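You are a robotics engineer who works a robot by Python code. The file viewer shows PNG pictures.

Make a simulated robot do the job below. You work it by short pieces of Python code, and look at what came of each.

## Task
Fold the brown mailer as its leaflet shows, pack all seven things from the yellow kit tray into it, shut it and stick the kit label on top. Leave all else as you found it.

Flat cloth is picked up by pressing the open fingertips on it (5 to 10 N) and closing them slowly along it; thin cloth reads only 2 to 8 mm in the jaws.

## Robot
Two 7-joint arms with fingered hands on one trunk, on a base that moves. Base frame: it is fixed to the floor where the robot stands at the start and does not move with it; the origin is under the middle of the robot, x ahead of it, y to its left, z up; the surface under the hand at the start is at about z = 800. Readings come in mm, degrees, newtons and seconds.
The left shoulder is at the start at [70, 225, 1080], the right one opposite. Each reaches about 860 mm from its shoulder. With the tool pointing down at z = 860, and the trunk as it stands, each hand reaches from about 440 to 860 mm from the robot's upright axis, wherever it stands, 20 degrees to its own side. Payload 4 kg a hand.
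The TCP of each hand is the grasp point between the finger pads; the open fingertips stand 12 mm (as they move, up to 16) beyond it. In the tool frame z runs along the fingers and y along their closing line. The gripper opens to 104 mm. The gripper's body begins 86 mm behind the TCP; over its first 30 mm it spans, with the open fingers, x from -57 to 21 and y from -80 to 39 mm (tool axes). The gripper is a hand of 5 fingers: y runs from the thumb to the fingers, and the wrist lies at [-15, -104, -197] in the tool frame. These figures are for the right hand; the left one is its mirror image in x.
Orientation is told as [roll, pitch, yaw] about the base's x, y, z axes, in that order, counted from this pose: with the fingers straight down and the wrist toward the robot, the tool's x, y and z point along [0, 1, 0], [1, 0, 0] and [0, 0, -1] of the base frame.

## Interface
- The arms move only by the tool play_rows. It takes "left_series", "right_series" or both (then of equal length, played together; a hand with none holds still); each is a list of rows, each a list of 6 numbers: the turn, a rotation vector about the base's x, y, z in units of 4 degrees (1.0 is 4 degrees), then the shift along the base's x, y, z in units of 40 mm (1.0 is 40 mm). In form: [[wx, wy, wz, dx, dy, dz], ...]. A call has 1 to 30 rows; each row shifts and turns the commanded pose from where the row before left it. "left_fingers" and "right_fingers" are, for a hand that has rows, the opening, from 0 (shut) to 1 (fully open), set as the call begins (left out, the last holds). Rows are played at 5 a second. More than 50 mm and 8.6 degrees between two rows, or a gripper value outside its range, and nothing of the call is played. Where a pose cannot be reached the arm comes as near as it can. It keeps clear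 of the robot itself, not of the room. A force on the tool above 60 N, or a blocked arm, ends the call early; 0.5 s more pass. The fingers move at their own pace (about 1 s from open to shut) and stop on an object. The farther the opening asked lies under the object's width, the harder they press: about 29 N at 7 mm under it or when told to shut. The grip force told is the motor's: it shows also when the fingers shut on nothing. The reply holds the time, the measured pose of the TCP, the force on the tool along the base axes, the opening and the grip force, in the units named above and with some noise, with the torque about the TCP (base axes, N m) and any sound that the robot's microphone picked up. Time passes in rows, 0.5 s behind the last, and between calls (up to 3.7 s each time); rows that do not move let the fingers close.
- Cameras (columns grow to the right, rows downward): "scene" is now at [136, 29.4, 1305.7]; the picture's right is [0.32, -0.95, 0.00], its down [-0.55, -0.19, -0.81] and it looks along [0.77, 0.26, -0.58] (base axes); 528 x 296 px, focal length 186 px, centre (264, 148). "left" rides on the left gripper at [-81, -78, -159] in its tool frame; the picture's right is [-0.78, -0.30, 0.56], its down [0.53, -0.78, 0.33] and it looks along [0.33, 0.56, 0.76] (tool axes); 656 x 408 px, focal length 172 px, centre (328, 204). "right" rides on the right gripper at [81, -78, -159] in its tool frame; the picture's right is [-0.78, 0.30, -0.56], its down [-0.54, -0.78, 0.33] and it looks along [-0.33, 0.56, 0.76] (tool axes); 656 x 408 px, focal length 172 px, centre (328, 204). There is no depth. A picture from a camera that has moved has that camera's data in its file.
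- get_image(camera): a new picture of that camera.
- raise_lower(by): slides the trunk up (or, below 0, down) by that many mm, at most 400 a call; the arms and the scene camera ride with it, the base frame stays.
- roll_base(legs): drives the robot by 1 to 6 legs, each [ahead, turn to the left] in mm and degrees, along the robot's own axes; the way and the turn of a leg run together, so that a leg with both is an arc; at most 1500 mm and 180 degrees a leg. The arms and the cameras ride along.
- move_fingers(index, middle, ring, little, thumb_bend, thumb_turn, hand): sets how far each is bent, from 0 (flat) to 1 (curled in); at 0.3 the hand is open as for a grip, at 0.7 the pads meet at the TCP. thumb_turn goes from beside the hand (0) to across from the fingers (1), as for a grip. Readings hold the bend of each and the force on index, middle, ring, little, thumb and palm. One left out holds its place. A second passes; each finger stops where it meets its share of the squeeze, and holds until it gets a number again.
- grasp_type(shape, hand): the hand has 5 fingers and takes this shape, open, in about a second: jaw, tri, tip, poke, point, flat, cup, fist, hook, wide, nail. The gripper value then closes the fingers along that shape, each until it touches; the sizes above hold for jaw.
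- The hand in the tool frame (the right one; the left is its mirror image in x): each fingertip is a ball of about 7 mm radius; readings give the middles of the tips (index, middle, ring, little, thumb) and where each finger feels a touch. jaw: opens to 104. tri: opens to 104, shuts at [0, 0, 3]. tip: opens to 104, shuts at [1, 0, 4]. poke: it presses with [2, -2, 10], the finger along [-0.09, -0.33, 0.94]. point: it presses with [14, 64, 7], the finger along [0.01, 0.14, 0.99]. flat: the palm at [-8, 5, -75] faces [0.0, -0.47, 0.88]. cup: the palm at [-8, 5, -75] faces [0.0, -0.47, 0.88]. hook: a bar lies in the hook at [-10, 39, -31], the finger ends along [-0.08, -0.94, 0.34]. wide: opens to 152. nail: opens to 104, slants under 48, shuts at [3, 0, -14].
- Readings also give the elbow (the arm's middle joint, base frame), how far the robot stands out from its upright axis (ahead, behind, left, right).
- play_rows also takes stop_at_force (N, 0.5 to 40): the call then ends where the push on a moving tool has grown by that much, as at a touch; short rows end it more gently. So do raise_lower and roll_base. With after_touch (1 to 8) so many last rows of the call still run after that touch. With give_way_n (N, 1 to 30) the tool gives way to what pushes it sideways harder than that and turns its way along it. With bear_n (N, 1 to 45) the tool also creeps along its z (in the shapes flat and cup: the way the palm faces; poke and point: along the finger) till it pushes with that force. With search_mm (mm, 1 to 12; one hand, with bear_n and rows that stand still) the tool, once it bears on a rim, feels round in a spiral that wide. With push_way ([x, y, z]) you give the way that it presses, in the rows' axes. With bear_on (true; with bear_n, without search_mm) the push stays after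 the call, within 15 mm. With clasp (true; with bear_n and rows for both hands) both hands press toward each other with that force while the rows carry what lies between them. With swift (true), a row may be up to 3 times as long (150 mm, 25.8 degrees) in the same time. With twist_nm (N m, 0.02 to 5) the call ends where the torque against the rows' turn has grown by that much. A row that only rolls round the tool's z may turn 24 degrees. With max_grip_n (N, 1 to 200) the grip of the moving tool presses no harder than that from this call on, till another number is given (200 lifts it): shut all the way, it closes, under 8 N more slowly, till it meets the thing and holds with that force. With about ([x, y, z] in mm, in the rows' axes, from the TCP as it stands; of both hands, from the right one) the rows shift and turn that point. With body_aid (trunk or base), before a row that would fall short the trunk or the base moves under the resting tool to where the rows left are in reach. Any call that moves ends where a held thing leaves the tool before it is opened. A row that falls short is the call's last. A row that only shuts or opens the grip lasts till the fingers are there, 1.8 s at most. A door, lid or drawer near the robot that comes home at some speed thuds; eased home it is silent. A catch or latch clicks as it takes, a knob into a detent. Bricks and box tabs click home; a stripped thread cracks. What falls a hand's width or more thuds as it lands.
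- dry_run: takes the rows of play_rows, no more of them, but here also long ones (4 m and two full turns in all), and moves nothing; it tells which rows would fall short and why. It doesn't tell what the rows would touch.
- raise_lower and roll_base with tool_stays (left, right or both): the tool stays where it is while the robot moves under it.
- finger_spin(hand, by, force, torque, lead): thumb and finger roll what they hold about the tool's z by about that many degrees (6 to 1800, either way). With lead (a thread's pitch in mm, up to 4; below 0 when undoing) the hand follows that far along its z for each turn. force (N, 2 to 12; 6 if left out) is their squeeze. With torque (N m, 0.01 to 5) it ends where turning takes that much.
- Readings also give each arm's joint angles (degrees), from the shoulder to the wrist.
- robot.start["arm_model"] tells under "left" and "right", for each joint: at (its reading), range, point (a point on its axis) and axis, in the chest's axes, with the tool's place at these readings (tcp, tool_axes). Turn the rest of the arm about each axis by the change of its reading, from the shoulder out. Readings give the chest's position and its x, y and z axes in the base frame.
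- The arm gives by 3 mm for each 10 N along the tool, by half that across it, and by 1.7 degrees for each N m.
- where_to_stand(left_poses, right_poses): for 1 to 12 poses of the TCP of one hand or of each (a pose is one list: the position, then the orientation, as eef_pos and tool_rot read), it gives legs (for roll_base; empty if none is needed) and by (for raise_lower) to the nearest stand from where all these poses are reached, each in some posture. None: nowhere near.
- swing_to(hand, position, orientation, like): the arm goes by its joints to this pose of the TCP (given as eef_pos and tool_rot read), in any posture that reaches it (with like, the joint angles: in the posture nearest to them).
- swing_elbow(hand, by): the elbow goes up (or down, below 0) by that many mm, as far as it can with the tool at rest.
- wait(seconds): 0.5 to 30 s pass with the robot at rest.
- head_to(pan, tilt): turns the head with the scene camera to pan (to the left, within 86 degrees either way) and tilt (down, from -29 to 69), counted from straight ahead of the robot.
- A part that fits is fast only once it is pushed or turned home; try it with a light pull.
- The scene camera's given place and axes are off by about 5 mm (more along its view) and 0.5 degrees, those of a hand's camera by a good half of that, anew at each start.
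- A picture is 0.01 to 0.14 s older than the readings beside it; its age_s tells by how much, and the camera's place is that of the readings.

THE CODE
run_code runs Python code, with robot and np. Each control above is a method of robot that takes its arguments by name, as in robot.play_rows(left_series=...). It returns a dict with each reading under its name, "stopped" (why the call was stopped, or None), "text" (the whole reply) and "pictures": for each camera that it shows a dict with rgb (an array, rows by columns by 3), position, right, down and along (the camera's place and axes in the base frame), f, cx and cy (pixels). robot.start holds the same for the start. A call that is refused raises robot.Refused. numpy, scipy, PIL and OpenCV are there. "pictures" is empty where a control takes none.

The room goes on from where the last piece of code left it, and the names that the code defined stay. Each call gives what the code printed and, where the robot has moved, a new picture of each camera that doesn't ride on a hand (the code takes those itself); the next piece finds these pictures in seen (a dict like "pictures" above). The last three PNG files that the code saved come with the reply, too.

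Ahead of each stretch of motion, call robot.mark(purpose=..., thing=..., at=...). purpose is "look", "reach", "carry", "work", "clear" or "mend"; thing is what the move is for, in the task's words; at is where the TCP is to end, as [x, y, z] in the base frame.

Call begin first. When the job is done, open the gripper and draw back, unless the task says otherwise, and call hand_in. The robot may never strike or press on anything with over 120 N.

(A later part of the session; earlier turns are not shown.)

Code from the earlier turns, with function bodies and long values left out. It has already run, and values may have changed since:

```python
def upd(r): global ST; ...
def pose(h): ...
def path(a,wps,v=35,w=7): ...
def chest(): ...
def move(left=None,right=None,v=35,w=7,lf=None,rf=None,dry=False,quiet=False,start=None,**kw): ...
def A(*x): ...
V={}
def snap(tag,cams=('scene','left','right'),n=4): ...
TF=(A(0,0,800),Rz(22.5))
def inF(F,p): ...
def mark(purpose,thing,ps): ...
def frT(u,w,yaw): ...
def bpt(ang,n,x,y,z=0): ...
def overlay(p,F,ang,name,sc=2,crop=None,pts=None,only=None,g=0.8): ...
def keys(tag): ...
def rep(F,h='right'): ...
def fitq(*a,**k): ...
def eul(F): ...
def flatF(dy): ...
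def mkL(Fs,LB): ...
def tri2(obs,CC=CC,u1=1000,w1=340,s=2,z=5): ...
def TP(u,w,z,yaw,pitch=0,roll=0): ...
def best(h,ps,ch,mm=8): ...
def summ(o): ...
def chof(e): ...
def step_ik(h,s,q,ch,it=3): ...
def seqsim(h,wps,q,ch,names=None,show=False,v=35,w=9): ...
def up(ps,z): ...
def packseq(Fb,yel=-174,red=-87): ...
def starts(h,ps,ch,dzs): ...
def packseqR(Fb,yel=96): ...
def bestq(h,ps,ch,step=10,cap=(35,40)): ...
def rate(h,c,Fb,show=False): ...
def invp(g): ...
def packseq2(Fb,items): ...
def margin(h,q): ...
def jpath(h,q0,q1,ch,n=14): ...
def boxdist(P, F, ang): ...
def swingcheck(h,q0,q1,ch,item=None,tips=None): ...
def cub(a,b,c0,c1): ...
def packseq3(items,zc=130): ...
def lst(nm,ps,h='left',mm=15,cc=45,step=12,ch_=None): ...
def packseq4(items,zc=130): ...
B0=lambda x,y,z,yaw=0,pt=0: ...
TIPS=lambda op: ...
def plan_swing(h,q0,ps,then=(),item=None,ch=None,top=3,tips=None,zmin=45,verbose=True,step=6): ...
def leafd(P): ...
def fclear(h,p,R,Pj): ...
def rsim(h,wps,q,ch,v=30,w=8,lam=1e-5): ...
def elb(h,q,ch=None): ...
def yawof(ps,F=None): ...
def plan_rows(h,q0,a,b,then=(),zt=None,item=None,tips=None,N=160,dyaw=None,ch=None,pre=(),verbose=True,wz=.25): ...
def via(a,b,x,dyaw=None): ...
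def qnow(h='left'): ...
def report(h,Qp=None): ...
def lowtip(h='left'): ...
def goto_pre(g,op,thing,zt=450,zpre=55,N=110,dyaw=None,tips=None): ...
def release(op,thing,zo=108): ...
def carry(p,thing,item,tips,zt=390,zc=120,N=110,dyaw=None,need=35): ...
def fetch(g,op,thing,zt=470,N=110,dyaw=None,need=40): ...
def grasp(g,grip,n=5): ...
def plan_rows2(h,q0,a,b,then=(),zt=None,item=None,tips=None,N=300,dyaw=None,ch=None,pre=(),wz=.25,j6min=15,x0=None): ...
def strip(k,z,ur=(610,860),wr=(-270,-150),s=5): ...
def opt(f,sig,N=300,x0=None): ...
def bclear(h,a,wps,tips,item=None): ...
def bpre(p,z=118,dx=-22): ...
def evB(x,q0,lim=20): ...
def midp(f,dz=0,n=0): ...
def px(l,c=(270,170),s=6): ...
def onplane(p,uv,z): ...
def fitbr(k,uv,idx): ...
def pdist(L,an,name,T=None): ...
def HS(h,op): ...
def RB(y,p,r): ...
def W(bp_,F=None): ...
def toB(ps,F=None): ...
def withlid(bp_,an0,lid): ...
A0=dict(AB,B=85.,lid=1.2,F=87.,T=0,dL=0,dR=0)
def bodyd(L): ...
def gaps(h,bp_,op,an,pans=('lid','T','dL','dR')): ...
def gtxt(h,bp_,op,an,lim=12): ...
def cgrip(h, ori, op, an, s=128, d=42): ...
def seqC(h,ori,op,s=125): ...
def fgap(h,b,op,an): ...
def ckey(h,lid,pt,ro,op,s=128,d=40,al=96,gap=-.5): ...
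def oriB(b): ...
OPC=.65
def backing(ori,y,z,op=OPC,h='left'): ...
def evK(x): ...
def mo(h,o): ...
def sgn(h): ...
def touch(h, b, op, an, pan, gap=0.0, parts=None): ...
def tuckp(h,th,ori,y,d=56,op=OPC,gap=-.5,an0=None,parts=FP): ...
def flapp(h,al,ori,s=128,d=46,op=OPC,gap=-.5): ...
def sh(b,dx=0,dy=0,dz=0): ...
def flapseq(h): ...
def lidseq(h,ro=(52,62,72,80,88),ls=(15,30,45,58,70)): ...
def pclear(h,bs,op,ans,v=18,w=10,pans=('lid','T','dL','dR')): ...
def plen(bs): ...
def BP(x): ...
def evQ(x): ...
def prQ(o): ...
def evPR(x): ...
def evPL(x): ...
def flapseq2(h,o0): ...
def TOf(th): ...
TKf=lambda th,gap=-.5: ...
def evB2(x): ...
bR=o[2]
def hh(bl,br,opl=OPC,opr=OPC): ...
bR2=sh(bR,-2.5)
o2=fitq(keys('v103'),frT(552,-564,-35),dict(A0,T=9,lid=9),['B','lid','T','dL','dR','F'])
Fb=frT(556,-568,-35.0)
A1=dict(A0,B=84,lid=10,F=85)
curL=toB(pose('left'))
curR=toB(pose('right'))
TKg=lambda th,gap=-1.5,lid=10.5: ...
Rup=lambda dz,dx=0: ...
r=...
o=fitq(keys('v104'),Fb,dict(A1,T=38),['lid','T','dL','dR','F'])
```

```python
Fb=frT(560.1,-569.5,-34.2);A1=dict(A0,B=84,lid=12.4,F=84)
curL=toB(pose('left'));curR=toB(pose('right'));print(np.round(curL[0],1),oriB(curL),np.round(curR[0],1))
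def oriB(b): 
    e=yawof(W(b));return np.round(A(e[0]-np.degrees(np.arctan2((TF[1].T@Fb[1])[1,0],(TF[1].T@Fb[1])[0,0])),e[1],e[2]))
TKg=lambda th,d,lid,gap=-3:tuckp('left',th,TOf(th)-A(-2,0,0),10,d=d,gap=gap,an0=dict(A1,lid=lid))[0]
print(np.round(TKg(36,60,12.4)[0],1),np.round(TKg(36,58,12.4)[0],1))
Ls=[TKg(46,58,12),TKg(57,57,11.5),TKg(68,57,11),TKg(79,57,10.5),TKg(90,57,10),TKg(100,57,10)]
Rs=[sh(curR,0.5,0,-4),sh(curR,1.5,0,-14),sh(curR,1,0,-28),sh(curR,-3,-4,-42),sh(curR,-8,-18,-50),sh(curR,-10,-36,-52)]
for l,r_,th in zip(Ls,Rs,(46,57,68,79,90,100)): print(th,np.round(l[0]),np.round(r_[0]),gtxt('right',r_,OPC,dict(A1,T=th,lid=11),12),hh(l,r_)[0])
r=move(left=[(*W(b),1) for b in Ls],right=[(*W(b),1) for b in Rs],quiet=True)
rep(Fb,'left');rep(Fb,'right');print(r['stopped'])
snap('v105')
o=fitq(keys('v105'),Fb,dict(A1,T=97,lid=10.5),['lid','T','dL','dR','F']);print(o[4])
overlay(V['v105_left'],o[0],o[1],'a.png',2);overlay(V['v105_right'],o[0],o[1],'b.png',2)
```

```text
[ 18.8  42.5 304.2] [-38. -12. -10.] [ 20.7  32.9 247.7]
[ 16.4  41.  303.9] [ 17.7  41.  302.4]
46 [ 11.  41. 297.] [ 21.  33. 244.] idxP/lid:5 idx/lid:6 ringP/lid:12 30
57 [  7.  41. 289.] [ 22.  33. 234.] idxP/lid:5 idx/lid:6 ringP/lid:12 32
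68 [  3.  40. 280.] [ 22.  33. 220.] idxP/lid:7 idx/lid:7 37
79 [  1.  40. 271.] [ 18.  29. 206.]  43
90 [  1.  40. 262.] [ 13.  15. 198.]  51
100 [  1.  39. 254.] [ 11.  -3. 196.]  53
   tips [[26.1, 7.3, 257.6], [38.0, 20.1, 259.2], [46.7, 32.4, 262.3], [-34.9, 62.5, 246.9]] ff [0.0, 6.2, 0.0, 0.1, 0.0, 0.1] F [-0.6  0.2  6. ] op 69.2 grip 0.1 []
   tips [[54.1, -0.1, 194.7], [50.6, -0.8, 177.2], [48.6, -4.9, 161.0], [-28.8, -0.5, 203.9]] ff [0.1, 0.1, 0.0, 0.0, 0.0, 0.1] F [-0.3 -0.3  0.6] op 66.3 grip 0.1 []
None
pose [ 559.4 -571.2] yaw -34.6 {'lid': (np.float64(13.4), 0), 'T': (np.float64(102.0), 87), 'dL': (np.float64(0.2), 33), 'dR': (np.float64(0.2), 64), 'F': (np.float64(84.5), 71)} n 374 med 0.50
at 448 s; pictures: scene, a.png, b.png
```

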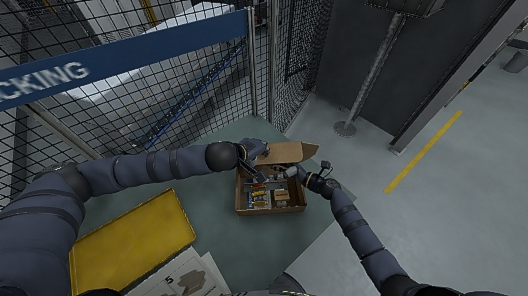

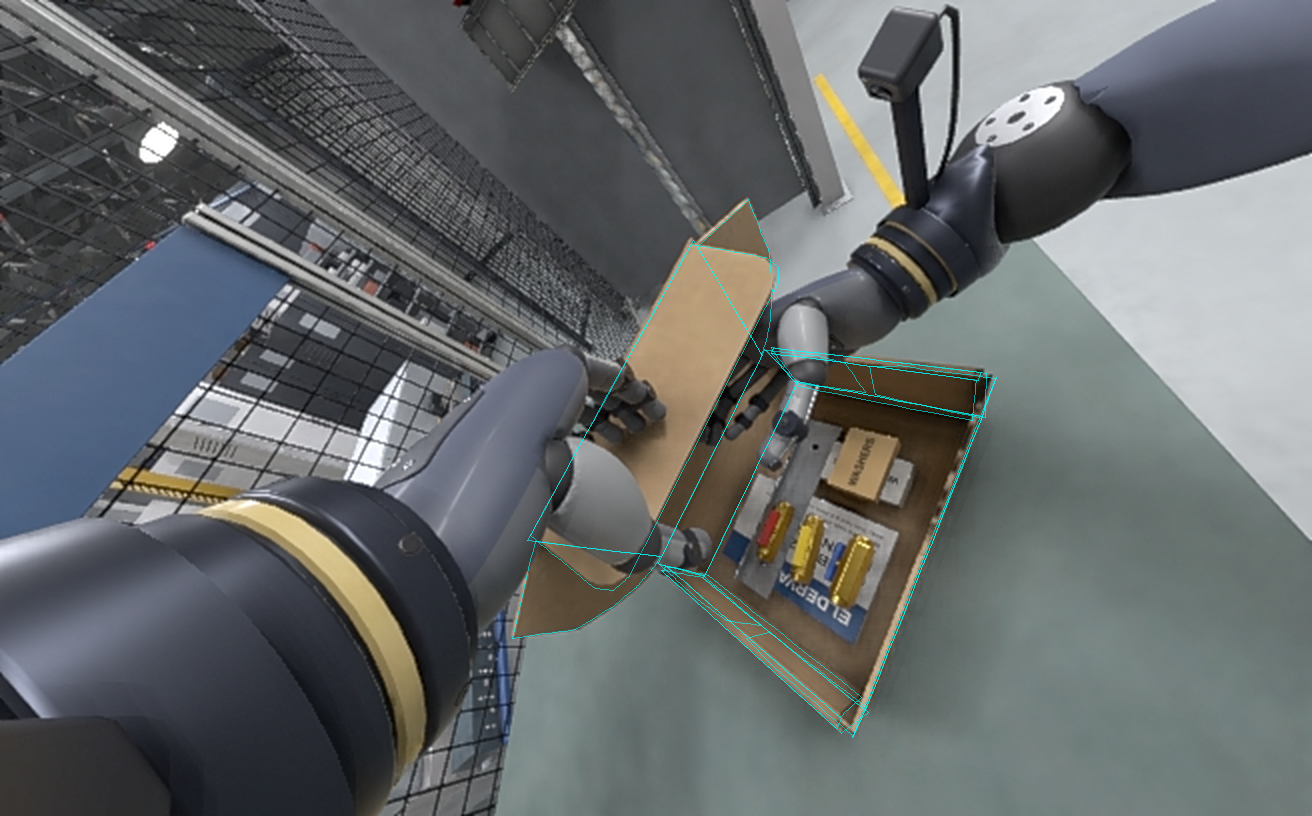

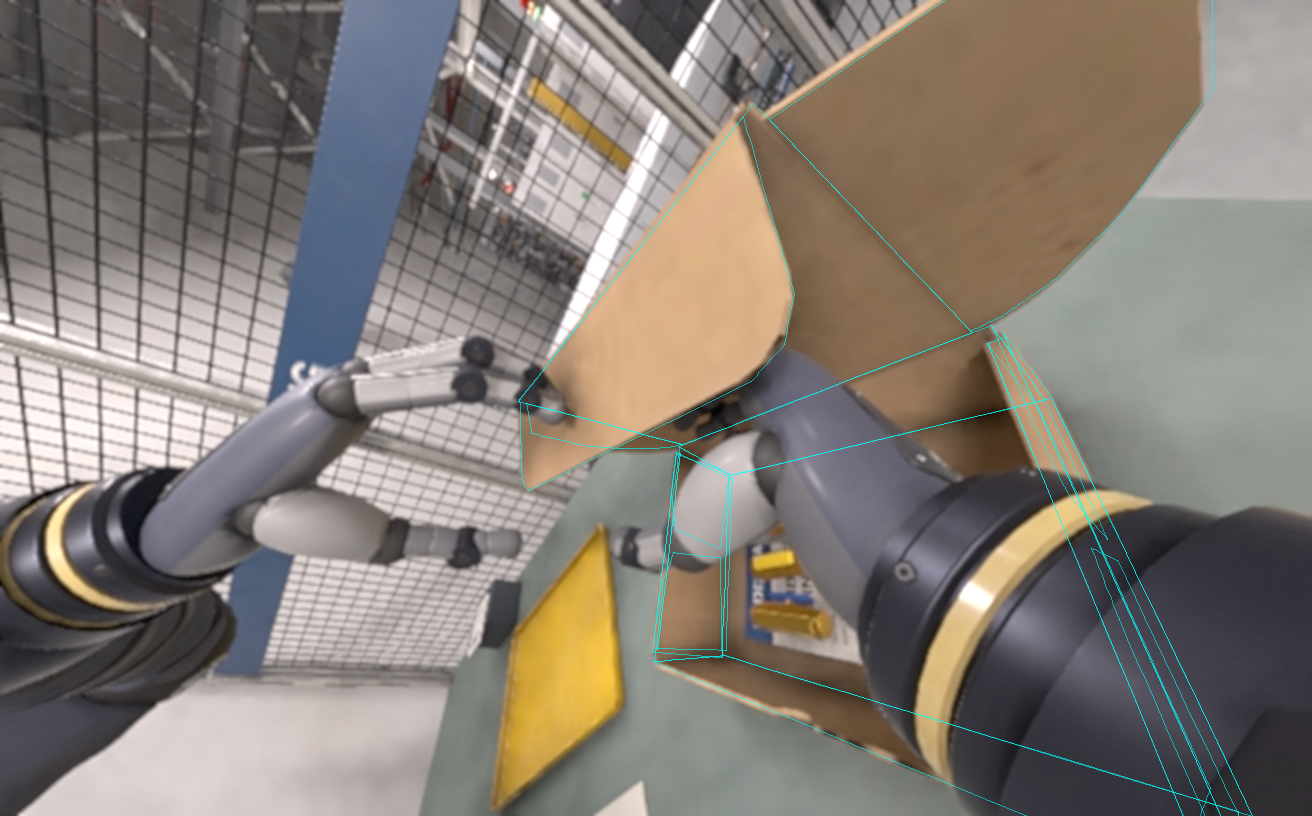

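```python
Fb=frT(559.7,-570.5,-34.5);A0=dict(A0,B=84,lid=9.5,F=84.5,T=0,dL=0,dR=0)
curL=toB(pose('left'));curR=toB(pose('right'))
HO=(28,-6,0)
def holdp(h,th,y,gap=-4,lid=None,d=27): return tuckp(h,th,HO,-y,d=d,gap=gap,an0=dict(A0,lid=A0['lid'] if lid is None else lid))
for th in (50,70,92):
    t=holdp('left',th,58,gap=0);print(th,np.round(t[0][0]),t[1],np.round(t[2]-A(353,0)),gtxt('left',t[0],OPC,dict(A0,T=th),14))
PO=(40,-5,28)
def prefl(h,al,gap=-1.5): return flapp(h,al,PO,s=120,d=58-6*al/92,gap=gap)[0]
for al in (0,30,60,92):
    b=prefl('right',al);print(al,np.round(b[0]),gtxt('right',b,OPC,dict(A0,T=92,dR=al),14),hh(holdp('left',92,58)[0],b),'| mirror',hh(prefl('left',al),holdp('right',92,58)[0]))
def evR2(x):
    h='right';v1,v2,v3=BP(x[0:6]),BP(x[6:12]),BP(x[12:18]);st=sh(prefl(h,0),16)
    s=[curR,v1,v2,v3,st]
    c=min(pclear(h,s[:2],OPC,[dict(A0,T=t,lid=l) for t,l in ((102,13.4),(70,10))],v=20)+3,pclear(h,s[1:],OPC,[dict(A0,T=t,lid=l) for t,l in ((75,12),(50,6))],v=20))
    M,Cl,J6,Q=rsim(h,[W(p) for p in s+[prefl(h,45),prefl(h,92)]],qnow(h),chest(),v=45,w=12)
    return 2.5*min(c,12)+1.5*min(M,22)+.8*min(J6,22)-3*plen(s),x,c,M,J6,Q,plen(s),s
oR=opt(evR2,np.tile(A(14,14,14,10,10,10),3),N=400,x0=(12,-120,200,5,8,80, 40,-235,235,15,0,60, 135,-240,245,30,-8,38))
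print(np.round(oR[1]).astype(int),np.round(oR[2:5]),oR[6]);print(np.round(oR[5]).astype(int))
```

```text
50 [ 38. -34. 285.] idx [ 27. -58.] idx/T:0 mid/T:5 ring/T:13
70 [ 32. -34. 278.] idx [ 27. -58.] idx/T:-0 mid/T:2 ring/T:9 th/T:12 ring/lid:13
92 [ 27. -34. 268.] mid [ 19. -44.] mid/T:-0 idx/T:1 ring/T:3 ring/lid:7 th/T:13 mid/lid:13
0 [ 132. -159.  211.] th/dR:-2 thP/dR:12 (117, np.str_('idx'), np.str_('idx')) | mirror (117, np.str_('idx'), np.str_('idx'))
30 [ 103. -153.  209.] th/dR:-1 (93, np.str_('idx'), np.str_('idx')) | mirror (93, np.str_('idx'), np.str_('idx'))
60 [  82. -135.  208.] th/dR:-1 idx/lid:8 (67, np.str_('idx'), np.str_('idxP')) | mirror (67, np.str_('idxP'), np.str_('idx'))
92 [  73. -107.  207.] th/dR:-1 idx/lid:-1 mid/lid:9 idxP/lid:9 idxP/T:9 palm/lid:10 palm/T:10 (44, np.str_('idx'), np.str_('idxP')) | mirror (44, np.str_('idxP'), np.str_('idx'))
[  -4 -119  217   -6    4   66   30 -240  214   12    7   53  156 -219  249   29   -1   35] [ 7. 27. 35.] 11.217144940882896
[[  1  36 -18 100  86 -35  21]
 [ 23  42 -21  74 100 -65  -4]
 [ 55  26 -32  39  89 -74 -31]
 [ 53  21 -34  41  88 -71 -41]
 [ 41  29 -34  65  86 -68 -29]
 [ 38  28 -36  73  83 -65 -22]]
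at 448 s; pictures: none, as the robot has not moved
```

```python
hl=holdp('left',45,58,gap=9,lid=7)[0]
sL=[sh(curL,3,0,22),sh(curL,14,-2,50),sh(curL,32,-25,62),hl]
print(np.round(hl[0]),pclear('left',sL[2:],OPC,[dict(A0,T=45,lid=7),dict(A0,T=55,lid=10)]),rsim('left',[W(b) for b in [curL]+sL+[holdp('left',92,58)[0]]],qnow(),chest())[:3])
sR=oR[7][1:]
mark('reach',"mailer's right dust flap, the other hand steadying the lid",W(prefl('right',0)))
r=move(left=[(*W(sL[0]),1),(*W(sL[1]),1),(*W(sL[2]),1),(*W(hl),2)],right=[(*W(sh(curR,-3,-8,-2)),1)]+[W(b) for b in sR],v=36,w=8,quiet=True)
rep(Fb,'left');rep(Fb,'right');print(r['stopped'],np.round(qnow('right')),np.round(qnow()))
snap('v106')
o=fitq(keys('v106'),Fb,dict(A0,T=52,lid=7),['lid','T','dL','dR','F']);print(o[4])
overlay(V['v106_left'],o[0],o[1],'a.png',2);overlay(V['v106_right'],o[0],o[1],'b.png',2)
```

```text
[ 56. -34. 294.] -5.072093743689377 (np.float64(35.203955319208745), np.float64(181.41224294729727), np.float64(62.509739254526025))
   tips [[90.4, -59.6, 289.8], [99.0, -44.0, 290.5], [106.1, -29.7, 293.7], [19.7, -14.6, 283.5]] ff [0.4, 0.0, 0.0, 0.0, 0.1, 0.1] F [-0.8  0.8  0.3] op 69.0 grip 0.0 []
   tips [[175.9, -128.0, 214.7], [186.6, -139.9, 206.7], [198.2, -151.4, 202.6], [116.1, -184.7, 205.2]] ff [0.1, 0.1, 0.1, 0.0, 0.0, 0.0] F [ 0.1 -0.6 -0.1] op 66.3 grip 0.1 []
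None [ 52.  21. -32.  42.  86. -71. -41.] [ 67.  20. -82. 101.  33. -69.  59.]
pose [ 559.4 -569.6] yaw -33.7 {'lid': (np.float64(1.8), 0), 'T': (np.float64(63.0), 30), 'dL': (np.float64(-2.4), 32), 'dR': (np.float64(5.5), 68), 'F': (np.float64(85.6), 90)} n 363 med 0.60
at 452 s; pictures: scene, a.png, b.png
```

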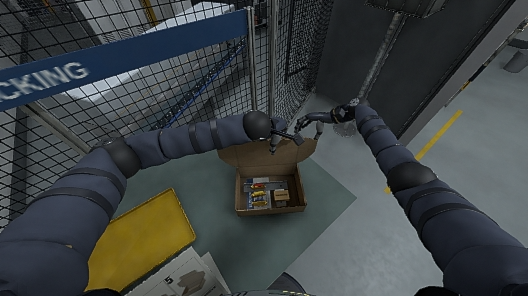

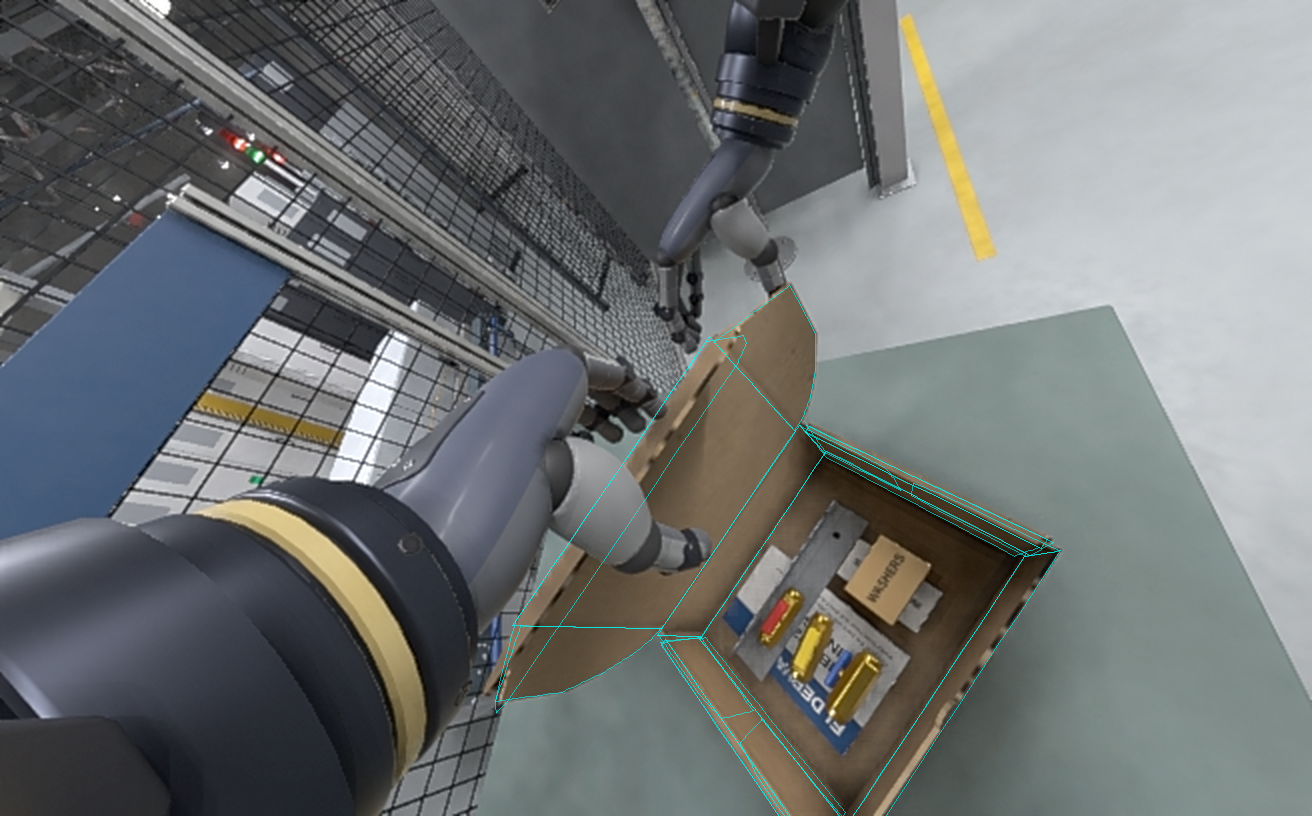

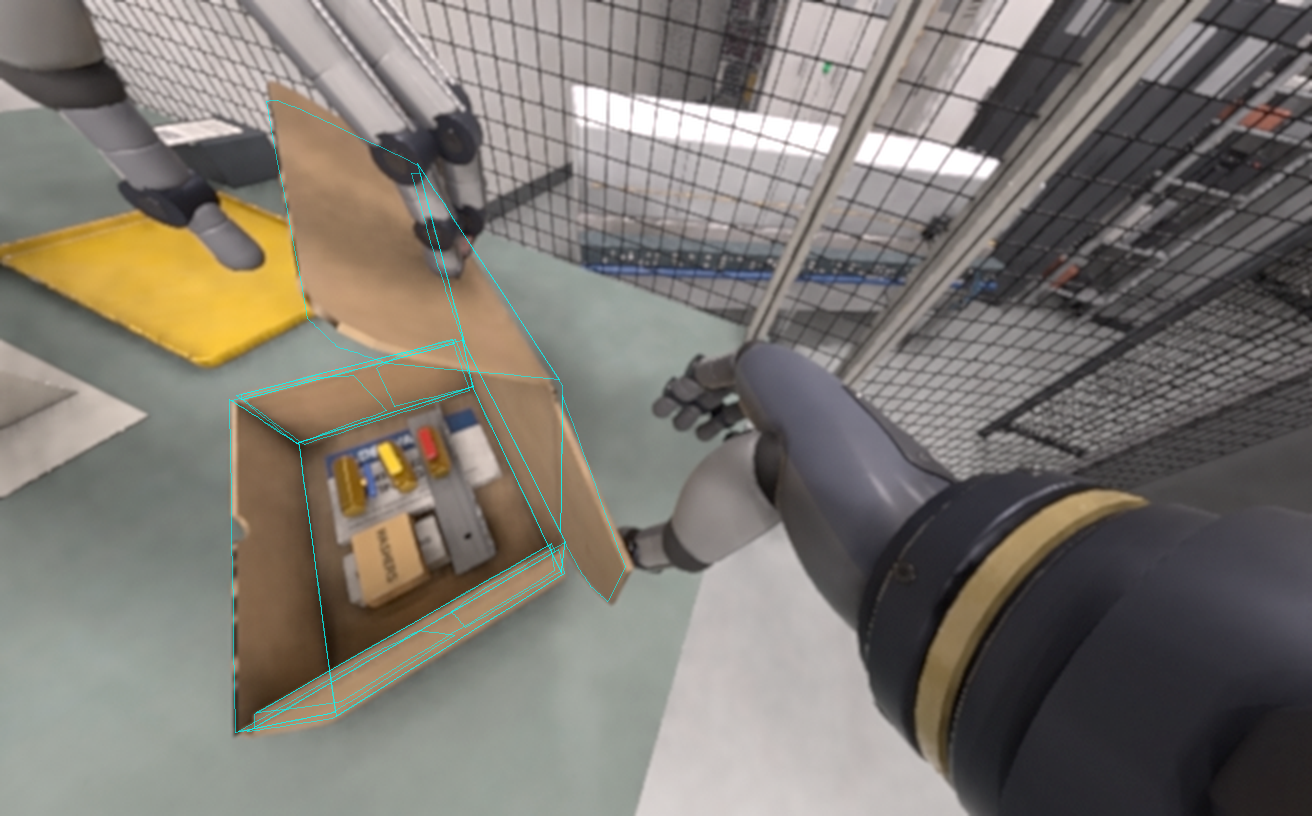

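```python
for T0 in (54,58):
    o=fitq(keys('v106'),frT(559.4,-569.6,-34),dict(A0,T=T0,lid=2.5,dR=4),['lid','T','dL','dR','F','B']);print(o[4])
overlay(V['v106_right'],o[0],o[1],'b.png',3,(100,20,400,380));overlay(V['v106_scene'],o[0],o[1],'a.png',6,(200,100,360,230))
for h in ('left','right'): print(h,gtxt(h,toB(pose(h),o[0]),OPC,o[1],15),np.round(toB(pose(h),o[0])[0],1))
print(np.round(bpt(o[1],'lid',353,0),1))
```

```text
pose [ 560.3 -571.1] yaw -33.8 {'lid': (np.float64(-0.2), 0), 'T': (np.float64(54.8), 50), 'dL': (np.float64(-2.8), 34), 'dR': (np.float64(2.7), 74), 'F': (np.float64(84.5), 90), 'B': (np.float64(86.1), 0)} n 379 med 0.54
pose [ 560.4 -571. ] yaw -33.8 {'lid': (np.float64(-0.3), 0), 'T': (np.float64(54.8), 49), 'dL': (np.float64(-2.9), 34), 'dR': (np.float64(2.8), 74), 'F': (np.float64(84.4), 90), 'B': (np.float64(86.2), 0)} n 382 med 0.52
left idx/T:-0 mid/T:5 ring/T:14 [ 55.5 -34.6 290. ]
right th/dR:2 thP/dR:13 [ 146.5 -161.5  211.6]
[109.4   0.  262.4]
at 452 s; pictures: b.png, a.png
```

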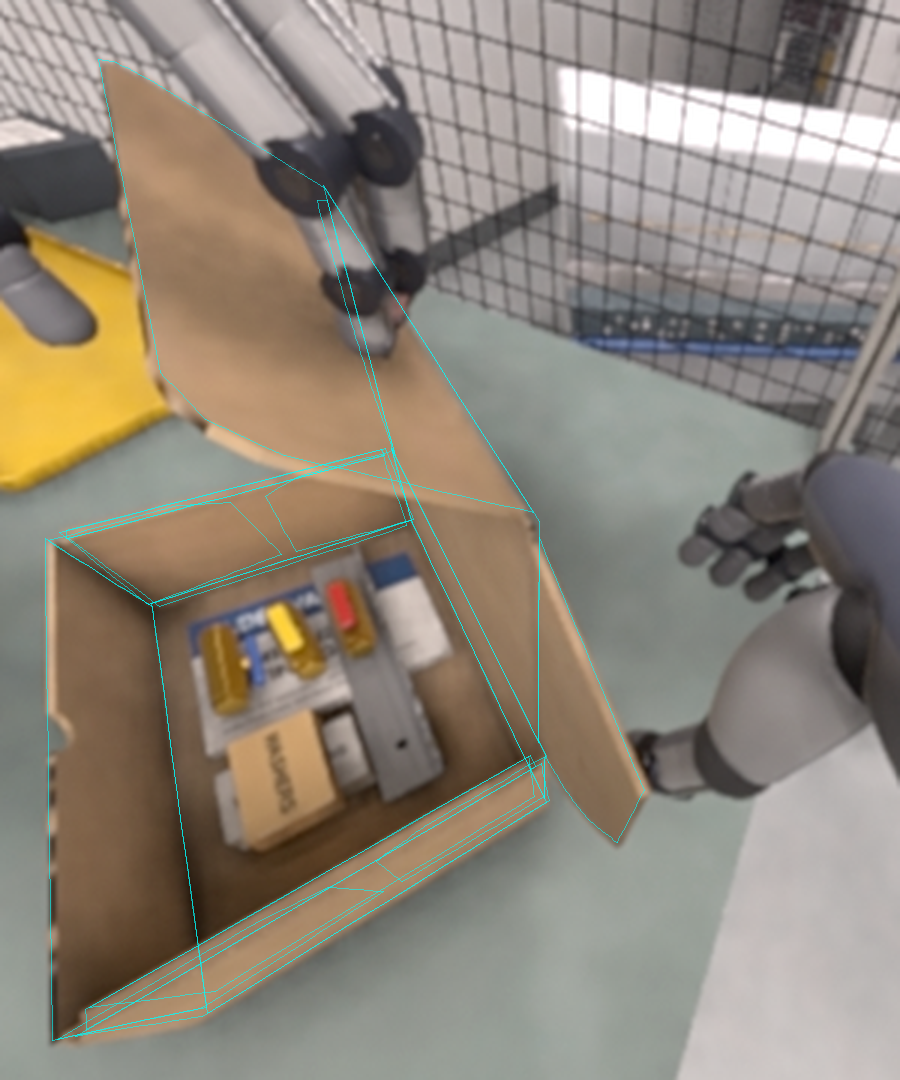

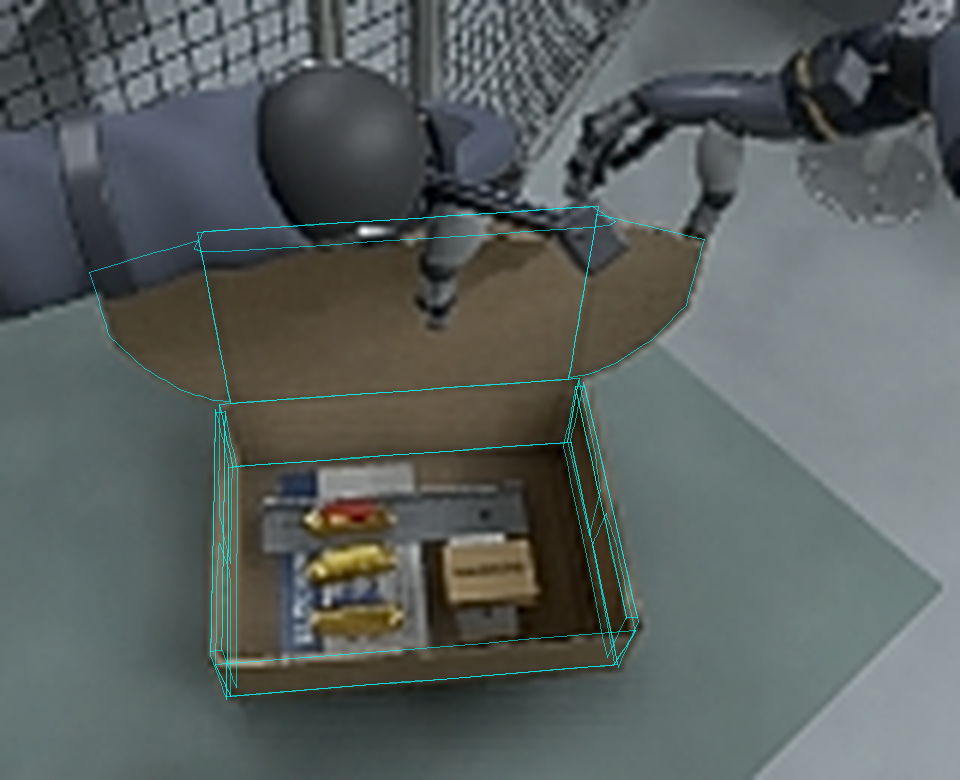

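```python
Fb=frT(560.2,-570.8,-33.9);A0=dict(A0,B=86,lid=2.5,F=84.5,T=0,dL=0,dR=0)
curL=toB(pose('left'));curR=toB(pose('right'))
Hs=[holdp('left',68,60,gap=-1.5,lid=1,d=31)[0],holdp('left',82,60,gap=-3,lid=2,d=30)[0],holdp('left',94,60,gap=-4.5,lid=2.5,d=30)[0]]
print(np.round(curL[0]),[np.round(b[0]) for b in Hs],np.round(curR[0]),[np.round(prefl('right',a_)[0]) for a_ in (0,12,28)])
mark('work',"mailer's right dust flap: fold it forward",W(prefl('right',92)))
r=move(left=[(*W(b),1) for b in Hs],right=[(*W(curR),3),(*W(prefl('right',12)),1),(*W(prefl('right',28)),1)],quiet=True)
rep(Fb,'left');rep(Fb,'right');print(r['stopped'])
snap('v107')
o=fitq(keys('v107'),Fb,dict(A0,T=90,dR=26),['lid','T','dL','dR','F']);print(o[4])
overlay(V['v107_right'],o[0],o[1],'b.png',2)
```

```text
[ 56. -34. 290.] [array([ 47., -36., 282.]), array([ 41., -36., 273.]), array([ 38., -36., 265.])] [ 147. -161.  212.] [array([ 140., -159.,  211.]), array([ 128., -159.,  211.]), array([ 113., -154.,  211.])]
   tips [[68.8, -64.1, 272.7], [76.6, -47.8, 273.8], [86.1, -34.3, 276.7], [0.1, -19.5, 263.5]] ff [0.0, 11.1, 0.0, 0.1, 0.0, 0.0] F [-1.6 -0.6 10.7] op 68.7 grip 0.1 []
   tips [[137.5, -122.4, 214.5], [148.3, -134.2, 206.5], [160.1, -145.5, 202.4], [82.1, -180.7, 203.4]] ff [0.1, 0.1, 0.0, 0.1, 3.2, 0.0] F [ 2.5 -1.9 -0.2] op 65.4 grip 0.0 []
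None
pose [ 558.6 -570.2] yaw -33.8 {'lid': (np.float64(4.6), 0), 'T': (np.float64(92.1), 70), 'dL': (np.float64(-2.2), 13), 'dR': (np.float64(23.4), 70), 'F': (np.float64(85.5), 85)} n 366 med 0.58
at 454 s; pictures: scene, b.png
```

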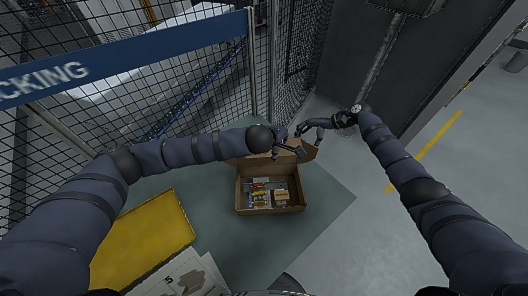

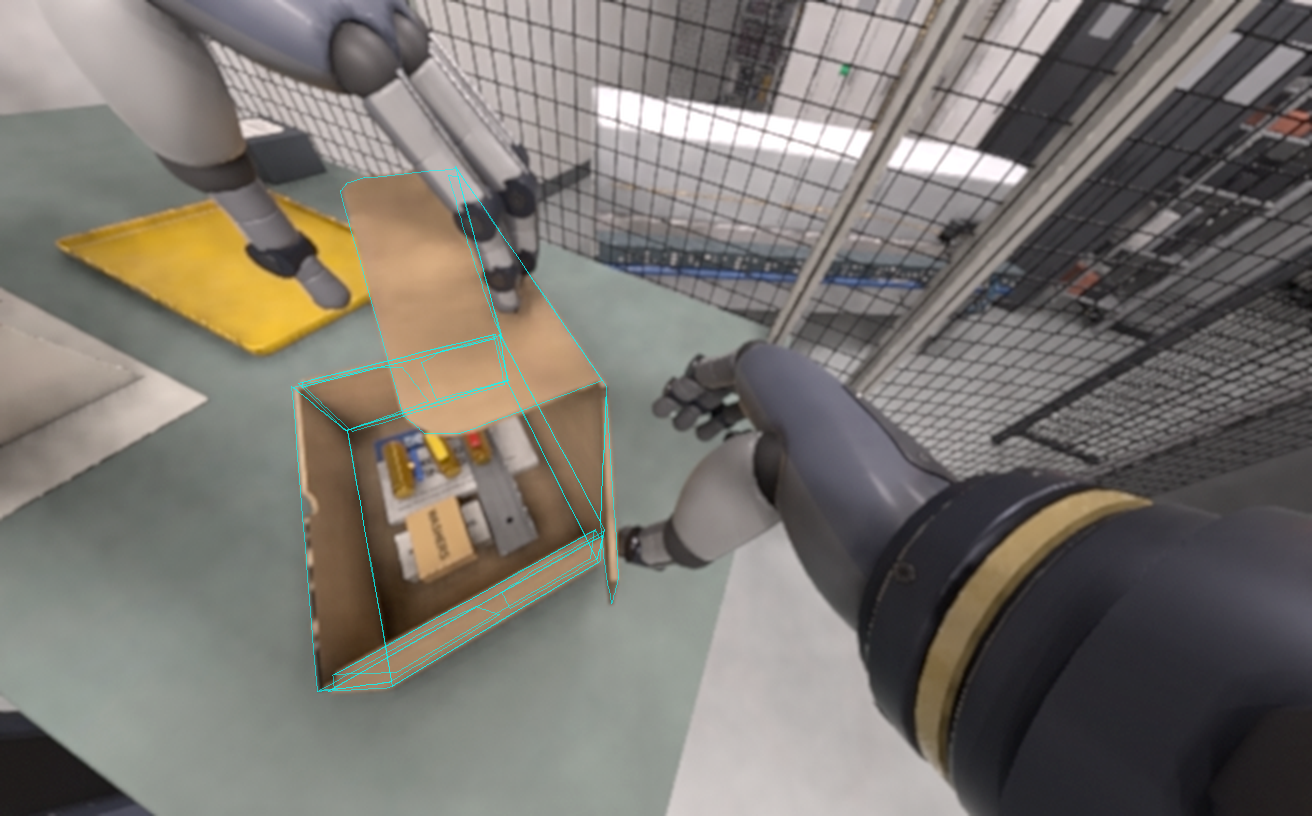

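```python
Fb=frT(559.3,-570.4,-33.9);A0=dict(A0,lid=4.4)
S=[prefl('right',a_,gap=-3) for a_ in (42,58,75,92)]
print([np.round(b[0]) for b in S],gtxt('right',S[-1],OPC,dict(A0,T=92,dR=92),12),hh(toB(pose('left')),S[-1]))
r=move(right=[(*W(b),1) for b in S],quiet=True)
rep(Fb,'left');rep(Fb,'right');print(r['stopped'])
snap('v108')
o=fitq(keys('v108'),Fb,dict(A0,T=92,dR=90),['lid','T','dL','dR','F']);print(o[4])
overlay(V['v108_right'],o[0],o[1],'b.png',2);overlay(V['v108_left'],o[0],o[1],'a.png',2)
```

```text
[array([  96., -146.,  211.]), array([  86., -135.,  210.]), array([  79., -121.,  210.]), array([  76., -105.,  210.])] th/dR:-3 idx/lid:-1 idxP/lid:6 idxP/T:6 mid/lid:9 palm/lid:11 palm/T:11 (37, np.str_('idx'), np.str_('idxP'))
   tips [[71.0, -60.0, 272.5], [82.6, -44.3, 273.3], [87.5, -30.2, 277.3], [1.5, -15.8, 264.0]] ff [0.0, 11.2, 0.0, 0.0, 0.1, 0.0] F [-1.3  2.9 11.5] op 71.0 grip 0.0 []
   tips [[106.1, -74.5, 210.6], [115.2, -86.3, 203.8], [126.9, -97.7, 199.7], [41.4, -131.8, 203.1]] ff [1.1, 0.0, 0.1, 0.0, 2.0, 0.0] F [ 1.4 -2.3 -0.9] op 68.7 grip 0.0 []
None
pose [ 560.6 -570.9] yaw -34.0 {'lid': (np.float64(4.0), 0), 'T': (np.float64(91.7), 77), 'dL': (np.float64(-3.2), 20), 'dR': (np.float64(93.2), 54), 'F': (np.float64(84.0), 84)} n 359 med 0.61
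at 455 s; pictures: scene, b.png, a.png
```

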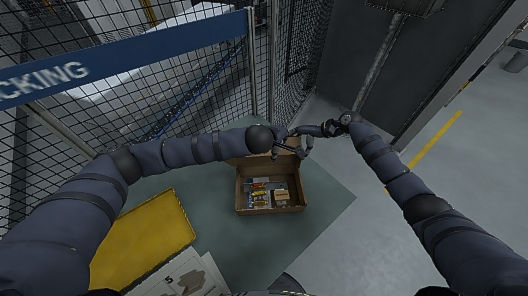

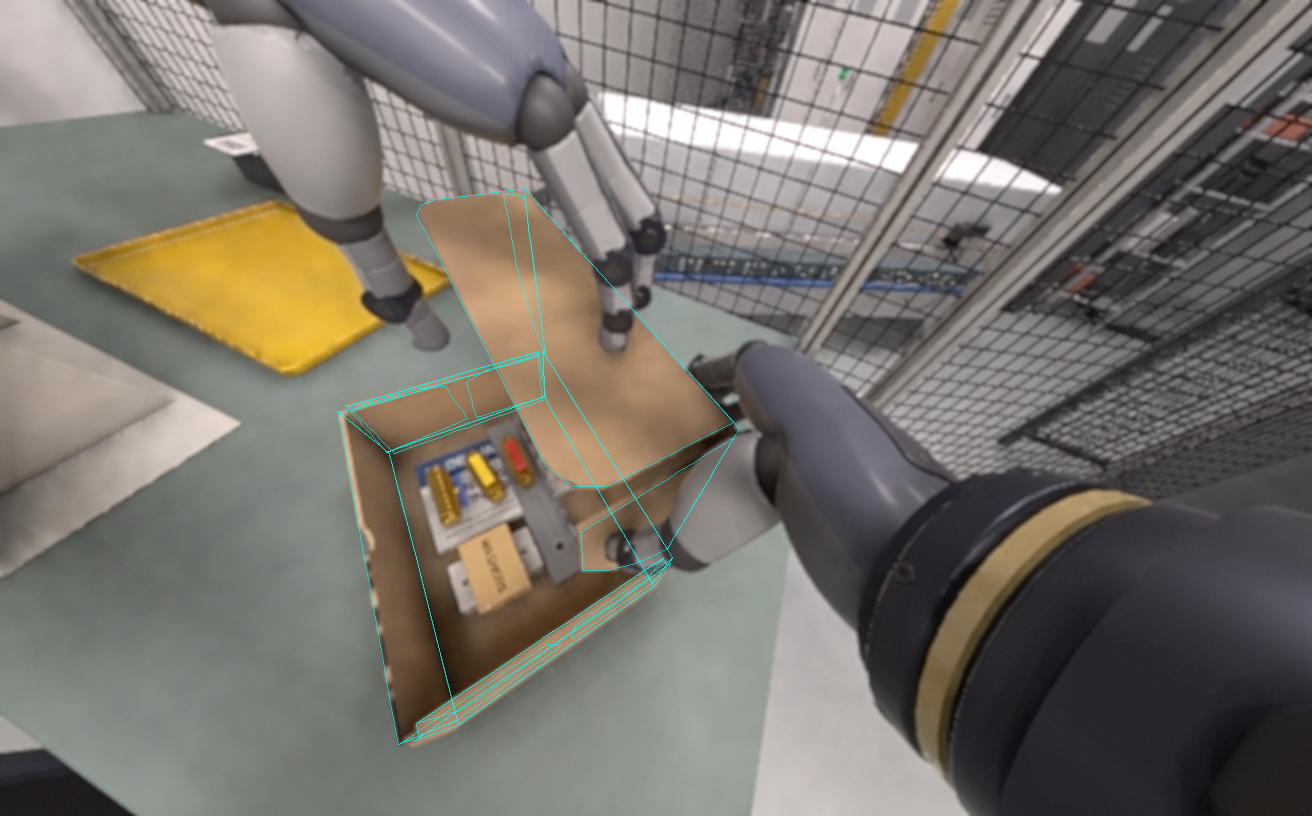

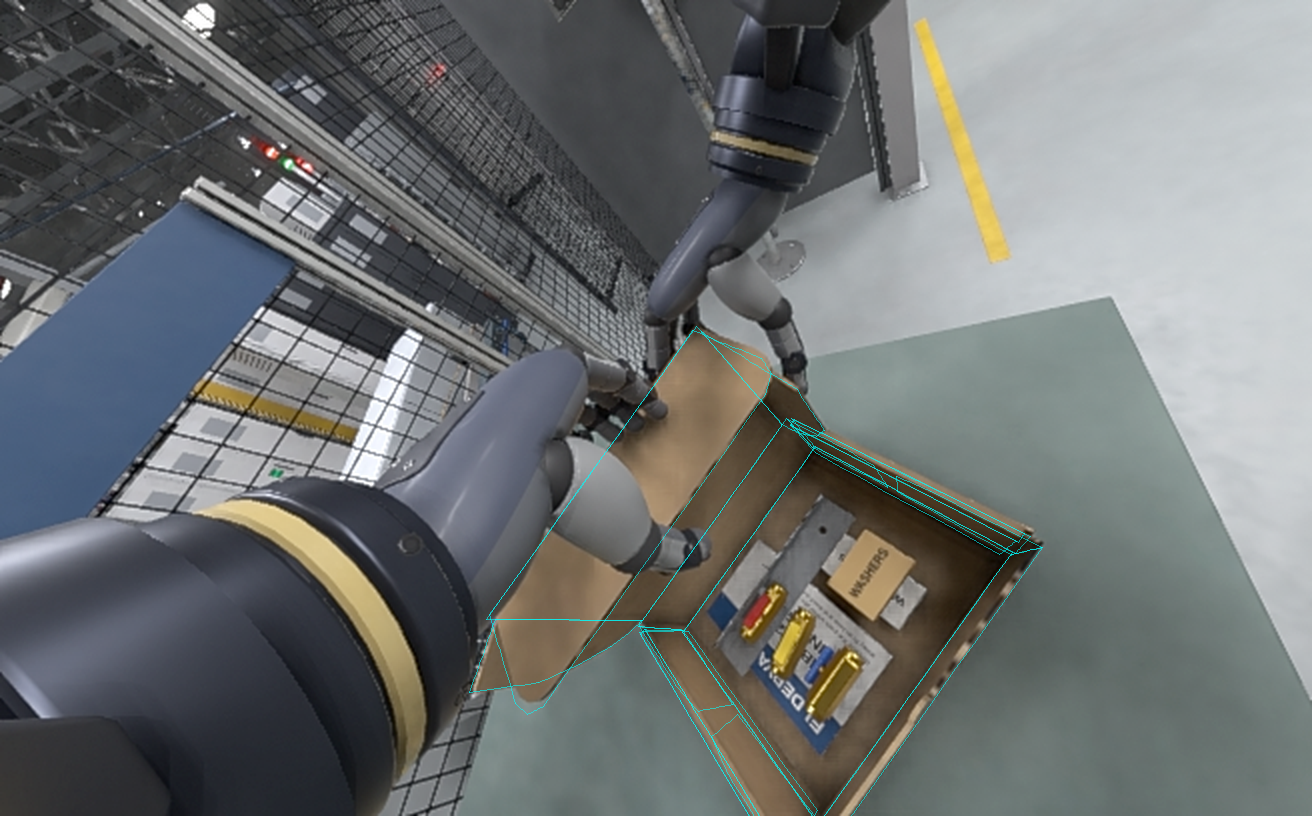

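```python
Fb=frT(560,-570.7,-33.9)
curL=toB(pose('left'));curR=toB(pose('right'))
Arest=dict(A0,lid=0.5,T=55,dR=50)
_A0=A0;A0=dict(A0,lid=0.5)
hr=holdp('right',54,48,gap=5,lid=0.5,d=31)[0];stL=sh(prefl('left',0),12)
A0=_A0
def rowsof(a,bs,v=36,w=8): return path(a,bs,v=v,w=w)
def sync(Ls,Rs,opl=OPC,opr=OPC):
    n=max(len(Ls),len(Rs));Ls=Ls+[Ls[-1]]*(n-len(Ls));Rs=Rs+[Rs[-1]]*(n-len(Rs));return [hh(a,b,opl,opr)[0] for a,b in zip(Ls,Rs)]
l1=[sh(curL,4,0,12),sh(curL,16,6,36)]
r1=[sh(curR,4,-16,2),sh(curR,16,-36,14)]
def evS(x):
    v1,v2,u1,u2=BP(x[0:6]),BP(x[6:12]),BP(x[12:18]),BP(x[18:24])
    sL=[l1[-1],v1,v2,stL];sR=[r1[-1],u1,u2,hr]
    ans=[Arest,dict(Arest,T=50,dR=42)]
    cL=pclear('left',sL,OPC,ans,v=20);cR=min(pclear('right',sR[:3],OPC,ans,v=20),pclear('right',sR[2:],OPC,[Arest],v=10)+6)
    ML,_,JL,QL=rsim('left',[W(p) for p in [curL]+sL+[prefl('left',45),prefl('left',92)]],qnow(),chest(),v=45,w=12)
    MR,_,JR,QR=rsim('right',[W(p) for p in [curR]+sR],qnow('right'),chest(),v=45,w=12)
    Ls=l1+rowsof(sL[0],sL[1:]);Rs=r1+rowsof(sR[0],sR[1:]);d=min(sync(Ls,Rs))
    return 2.5*min(cL,8)+2.5*min(cR,10)+min(ML,22)+min(MR,22)+.6*min(JL,22)+.6*min(JR,22)+1.2*min(d,35)-2*(plen(sL)+plen(sR)),x,cL,cR,ML,MR,JL,JR,d,Ls,Rs,QL,QR
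oS=opt(evS,np.tile(A(12,12,10,7,7,7),4),N=300,x0=(75,90,315,-32,-6,-8, 150,160,290,-38,-5,-22, 95,-145,300,35,-5,18, 62,-20,325,30,-6,4))
print(np.round(oS[1]).astype(int),np.round(oS[2:9]),len(oS[9]),len(oS[10]),sync(oS[9],oS[10]));print(np.round(oS[11]).astype(int),np.round(oS[12]).astype(int))
print(np.round(hr[0]),np.round(stL[0]),[gtxt('left',b,OPC,Arest,6) for b in l1],[gtxt('right',b,OPC,dict(Arest,dR=a_),6) for b,a_ in zip(r1,(75,50))])
```

```text
[  85   91  354  -50    0   -5  149  148  281  -52   -9  -21   79 -119  278   40   -5   17   68  -47  303   37   -5    6] [ 8. -9. 43. 40. 36. 66. 55.] 12 10 [55, 79, 75, 78, 80, 82, 71, 70, 75, 85, 104, 128]
[[ 67  21 -80 104  32 -72  60]
 [ 76  40 -76  97  78 -58  11]
 [ 62  38 -66  66 110 -54 -32]
 [ 57  35 -67  57 111 -50 -29]
 [ 53  44 -70  78 106 -41 -17]
 [ 55  42 -74  83  99 -36  -8]] [[ 41  29 -33  67  86 -69 -28]
 [ 42  33 -37  87  75 -67 -12]
 [ 45  29 -45 100  53 -68   9]
 [ 45  18 -53 104  29 -75  29]]
[ 58.  24. 292.] [156. 159. 210.] ['mid/T:-6 idx/T:-6 ring/T:3', ''] ['idx/lid:-5 th/dR:-3 idxP/lid:-1 idxP/T:-1 mid/lid:6', 'th/dR:-6']
at 455 s; pictures: none, as the robot has not moved
```

```python
_A0=A0;A0=dict(A0,lid=1.5)
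r1=[prefl('right',72,gap=-1),prefl('right',46,gap=2)];r1[1]=sh(r1[1],0,0,8)
A0=_A0
print([np.round(b[0]) for b in r1])
oS=opt(evS,np.tile(A(12,12,10,7,7,7),4),N=300,x0=(80,90,335,-40,-4,-6, 150,152,285,-45,-7,-21, 105,-140,290,38,-5,18, 66,-40,322,33,-5,5))
print(np.round(oS[1]).astype(int),np.round(oS[2:9]),len(oS[9]),len(oS[10]),sync(oS[9],oS[10]));print(np.round(oS[11]).astype(int),np.round(oS[12]).astype(int))
for b in oS[10]: print(np.round(b[0]),gtxt('right',b,OPC,Arest,8))
```

```text
[array([  86., -125.,  213.]), array([ 103., -147.,  220.])]
[  67  119  302  -43  -10  -11  154  150  273  -42   -6  -24   97 -152  282   46    1   20   53  -81  318   29    3   16] [ 8. -4. 43. 37. 33. 68. 59.] 12 10 [59, 88, 94, 111, 113, 118, 127, 107, 98, 99, 112, 128]
[[ 67  21 -80 104  32 -72  60]
 [ 67  51 -80 105  72 -38  18]
 [ 65  40 -74  68 111 -47 -22]
 [ 59  35 -72  57 116 -48 -31]
 [ 57  44 -76  78 110 -38 -19]
 [ 59  43 -81  83 104 -33  -9]] [[ 43  27 -34  62  86 -70 -30]
 [ 51  30 -38  71  81 -78 -22]
 [ 47  33 -43  99  62 -76  18]
 [ 47  20 -57 104  30 -74  31]]
[  86. -125.  213.] th/dR:-10 idx/lid:0 thP/dR:1 idxP/T:5 idxP/lid:5
[ 103. -147.  220.] th/dR:4
[ 100. -150.  251.] 
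[  97. -152.  282.] 
[  82. -128.  294.] 
[  68. -104.  306.] 
[ 53. -81. 318.] 
[ 55. -46. 309.] 
[ 57. -11. 301.] 
[ 58.  24. 292.] idx/T:6
at 455 s; pictures: none, as the robot has not moved
```

```python
Ls=[curL]+oS[9];Rs=oS[10][:2]+[oS[10][2]]+oS[10][3:]
print(sync(Ls,Rs))
mark('reach',"mailer's left dust flap, the other hand steadying the lid",W(stL))
r=move(left=[(*W(b),1) for b in Ls],right=[(*W(b),1) for b in Rs[:1]]+[(*W(Rs[1]),1)]+[(*W(b),1) for b in Rs[2:]],quiet=True)
rep(Fb,'left');rep(Fb,'right');print(r['stopped'],np.round(qnow('right')),np.round(qnow()))
snap('v109')
o=fitq(keys('v109'),Fb,dict(Arest,dR=52),['lid','T','dL','dR','F']);print(o[4])
overlay(V['v109_left'],o[0],o[1],'a.png',2);overlay(V['v109_right'],o[0],o[1],'b.png',2)
```

```text
[58, 82, 72, 86, 86, 90, 98, 90, 72, 69, 99, 112, 128]
   tips [[185.5, 128.3, 205.9], [193.9, 138.7, 197.5], [204.7, 150.5, 193.4], [124.2, 186.4, 198.4]] ff [0.0, 0.1, 0.0, 0.0, 0.0, 0.0] F [ 0.4 -0.7 -0.8] op 68.6 grip 0.0 []
   tips [[91.5, 49.4, 294.5], [99.8, 34.4, 294.6], [108.3, 20.4, 298.5], [22.1, 5.8, 286.4]] ff [0.1, 0.1, 0.1, 0.1, 0.0, 0.0] F [-0.5 -0.3 -0.2] op 65.5 grip 0.0 []
None [ 46.  19. -55. 104.  30. -75.  30.] [ 58.  33. -68.  54. 113. -51. -31.]
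pose [ 561.4 -571.7] yaw -34.4 {'lid': (np.float64(-0.3), 0), 'T': (np.float64(53.4), 83), 'dL': (np.float64(0.0), 74), 'dR': (np.float64(45.5), 38), 'F': (np.float64(83.6), 71)} n 412 med 0.59
at 459 s; pictures: scene, a.png, b.png
```

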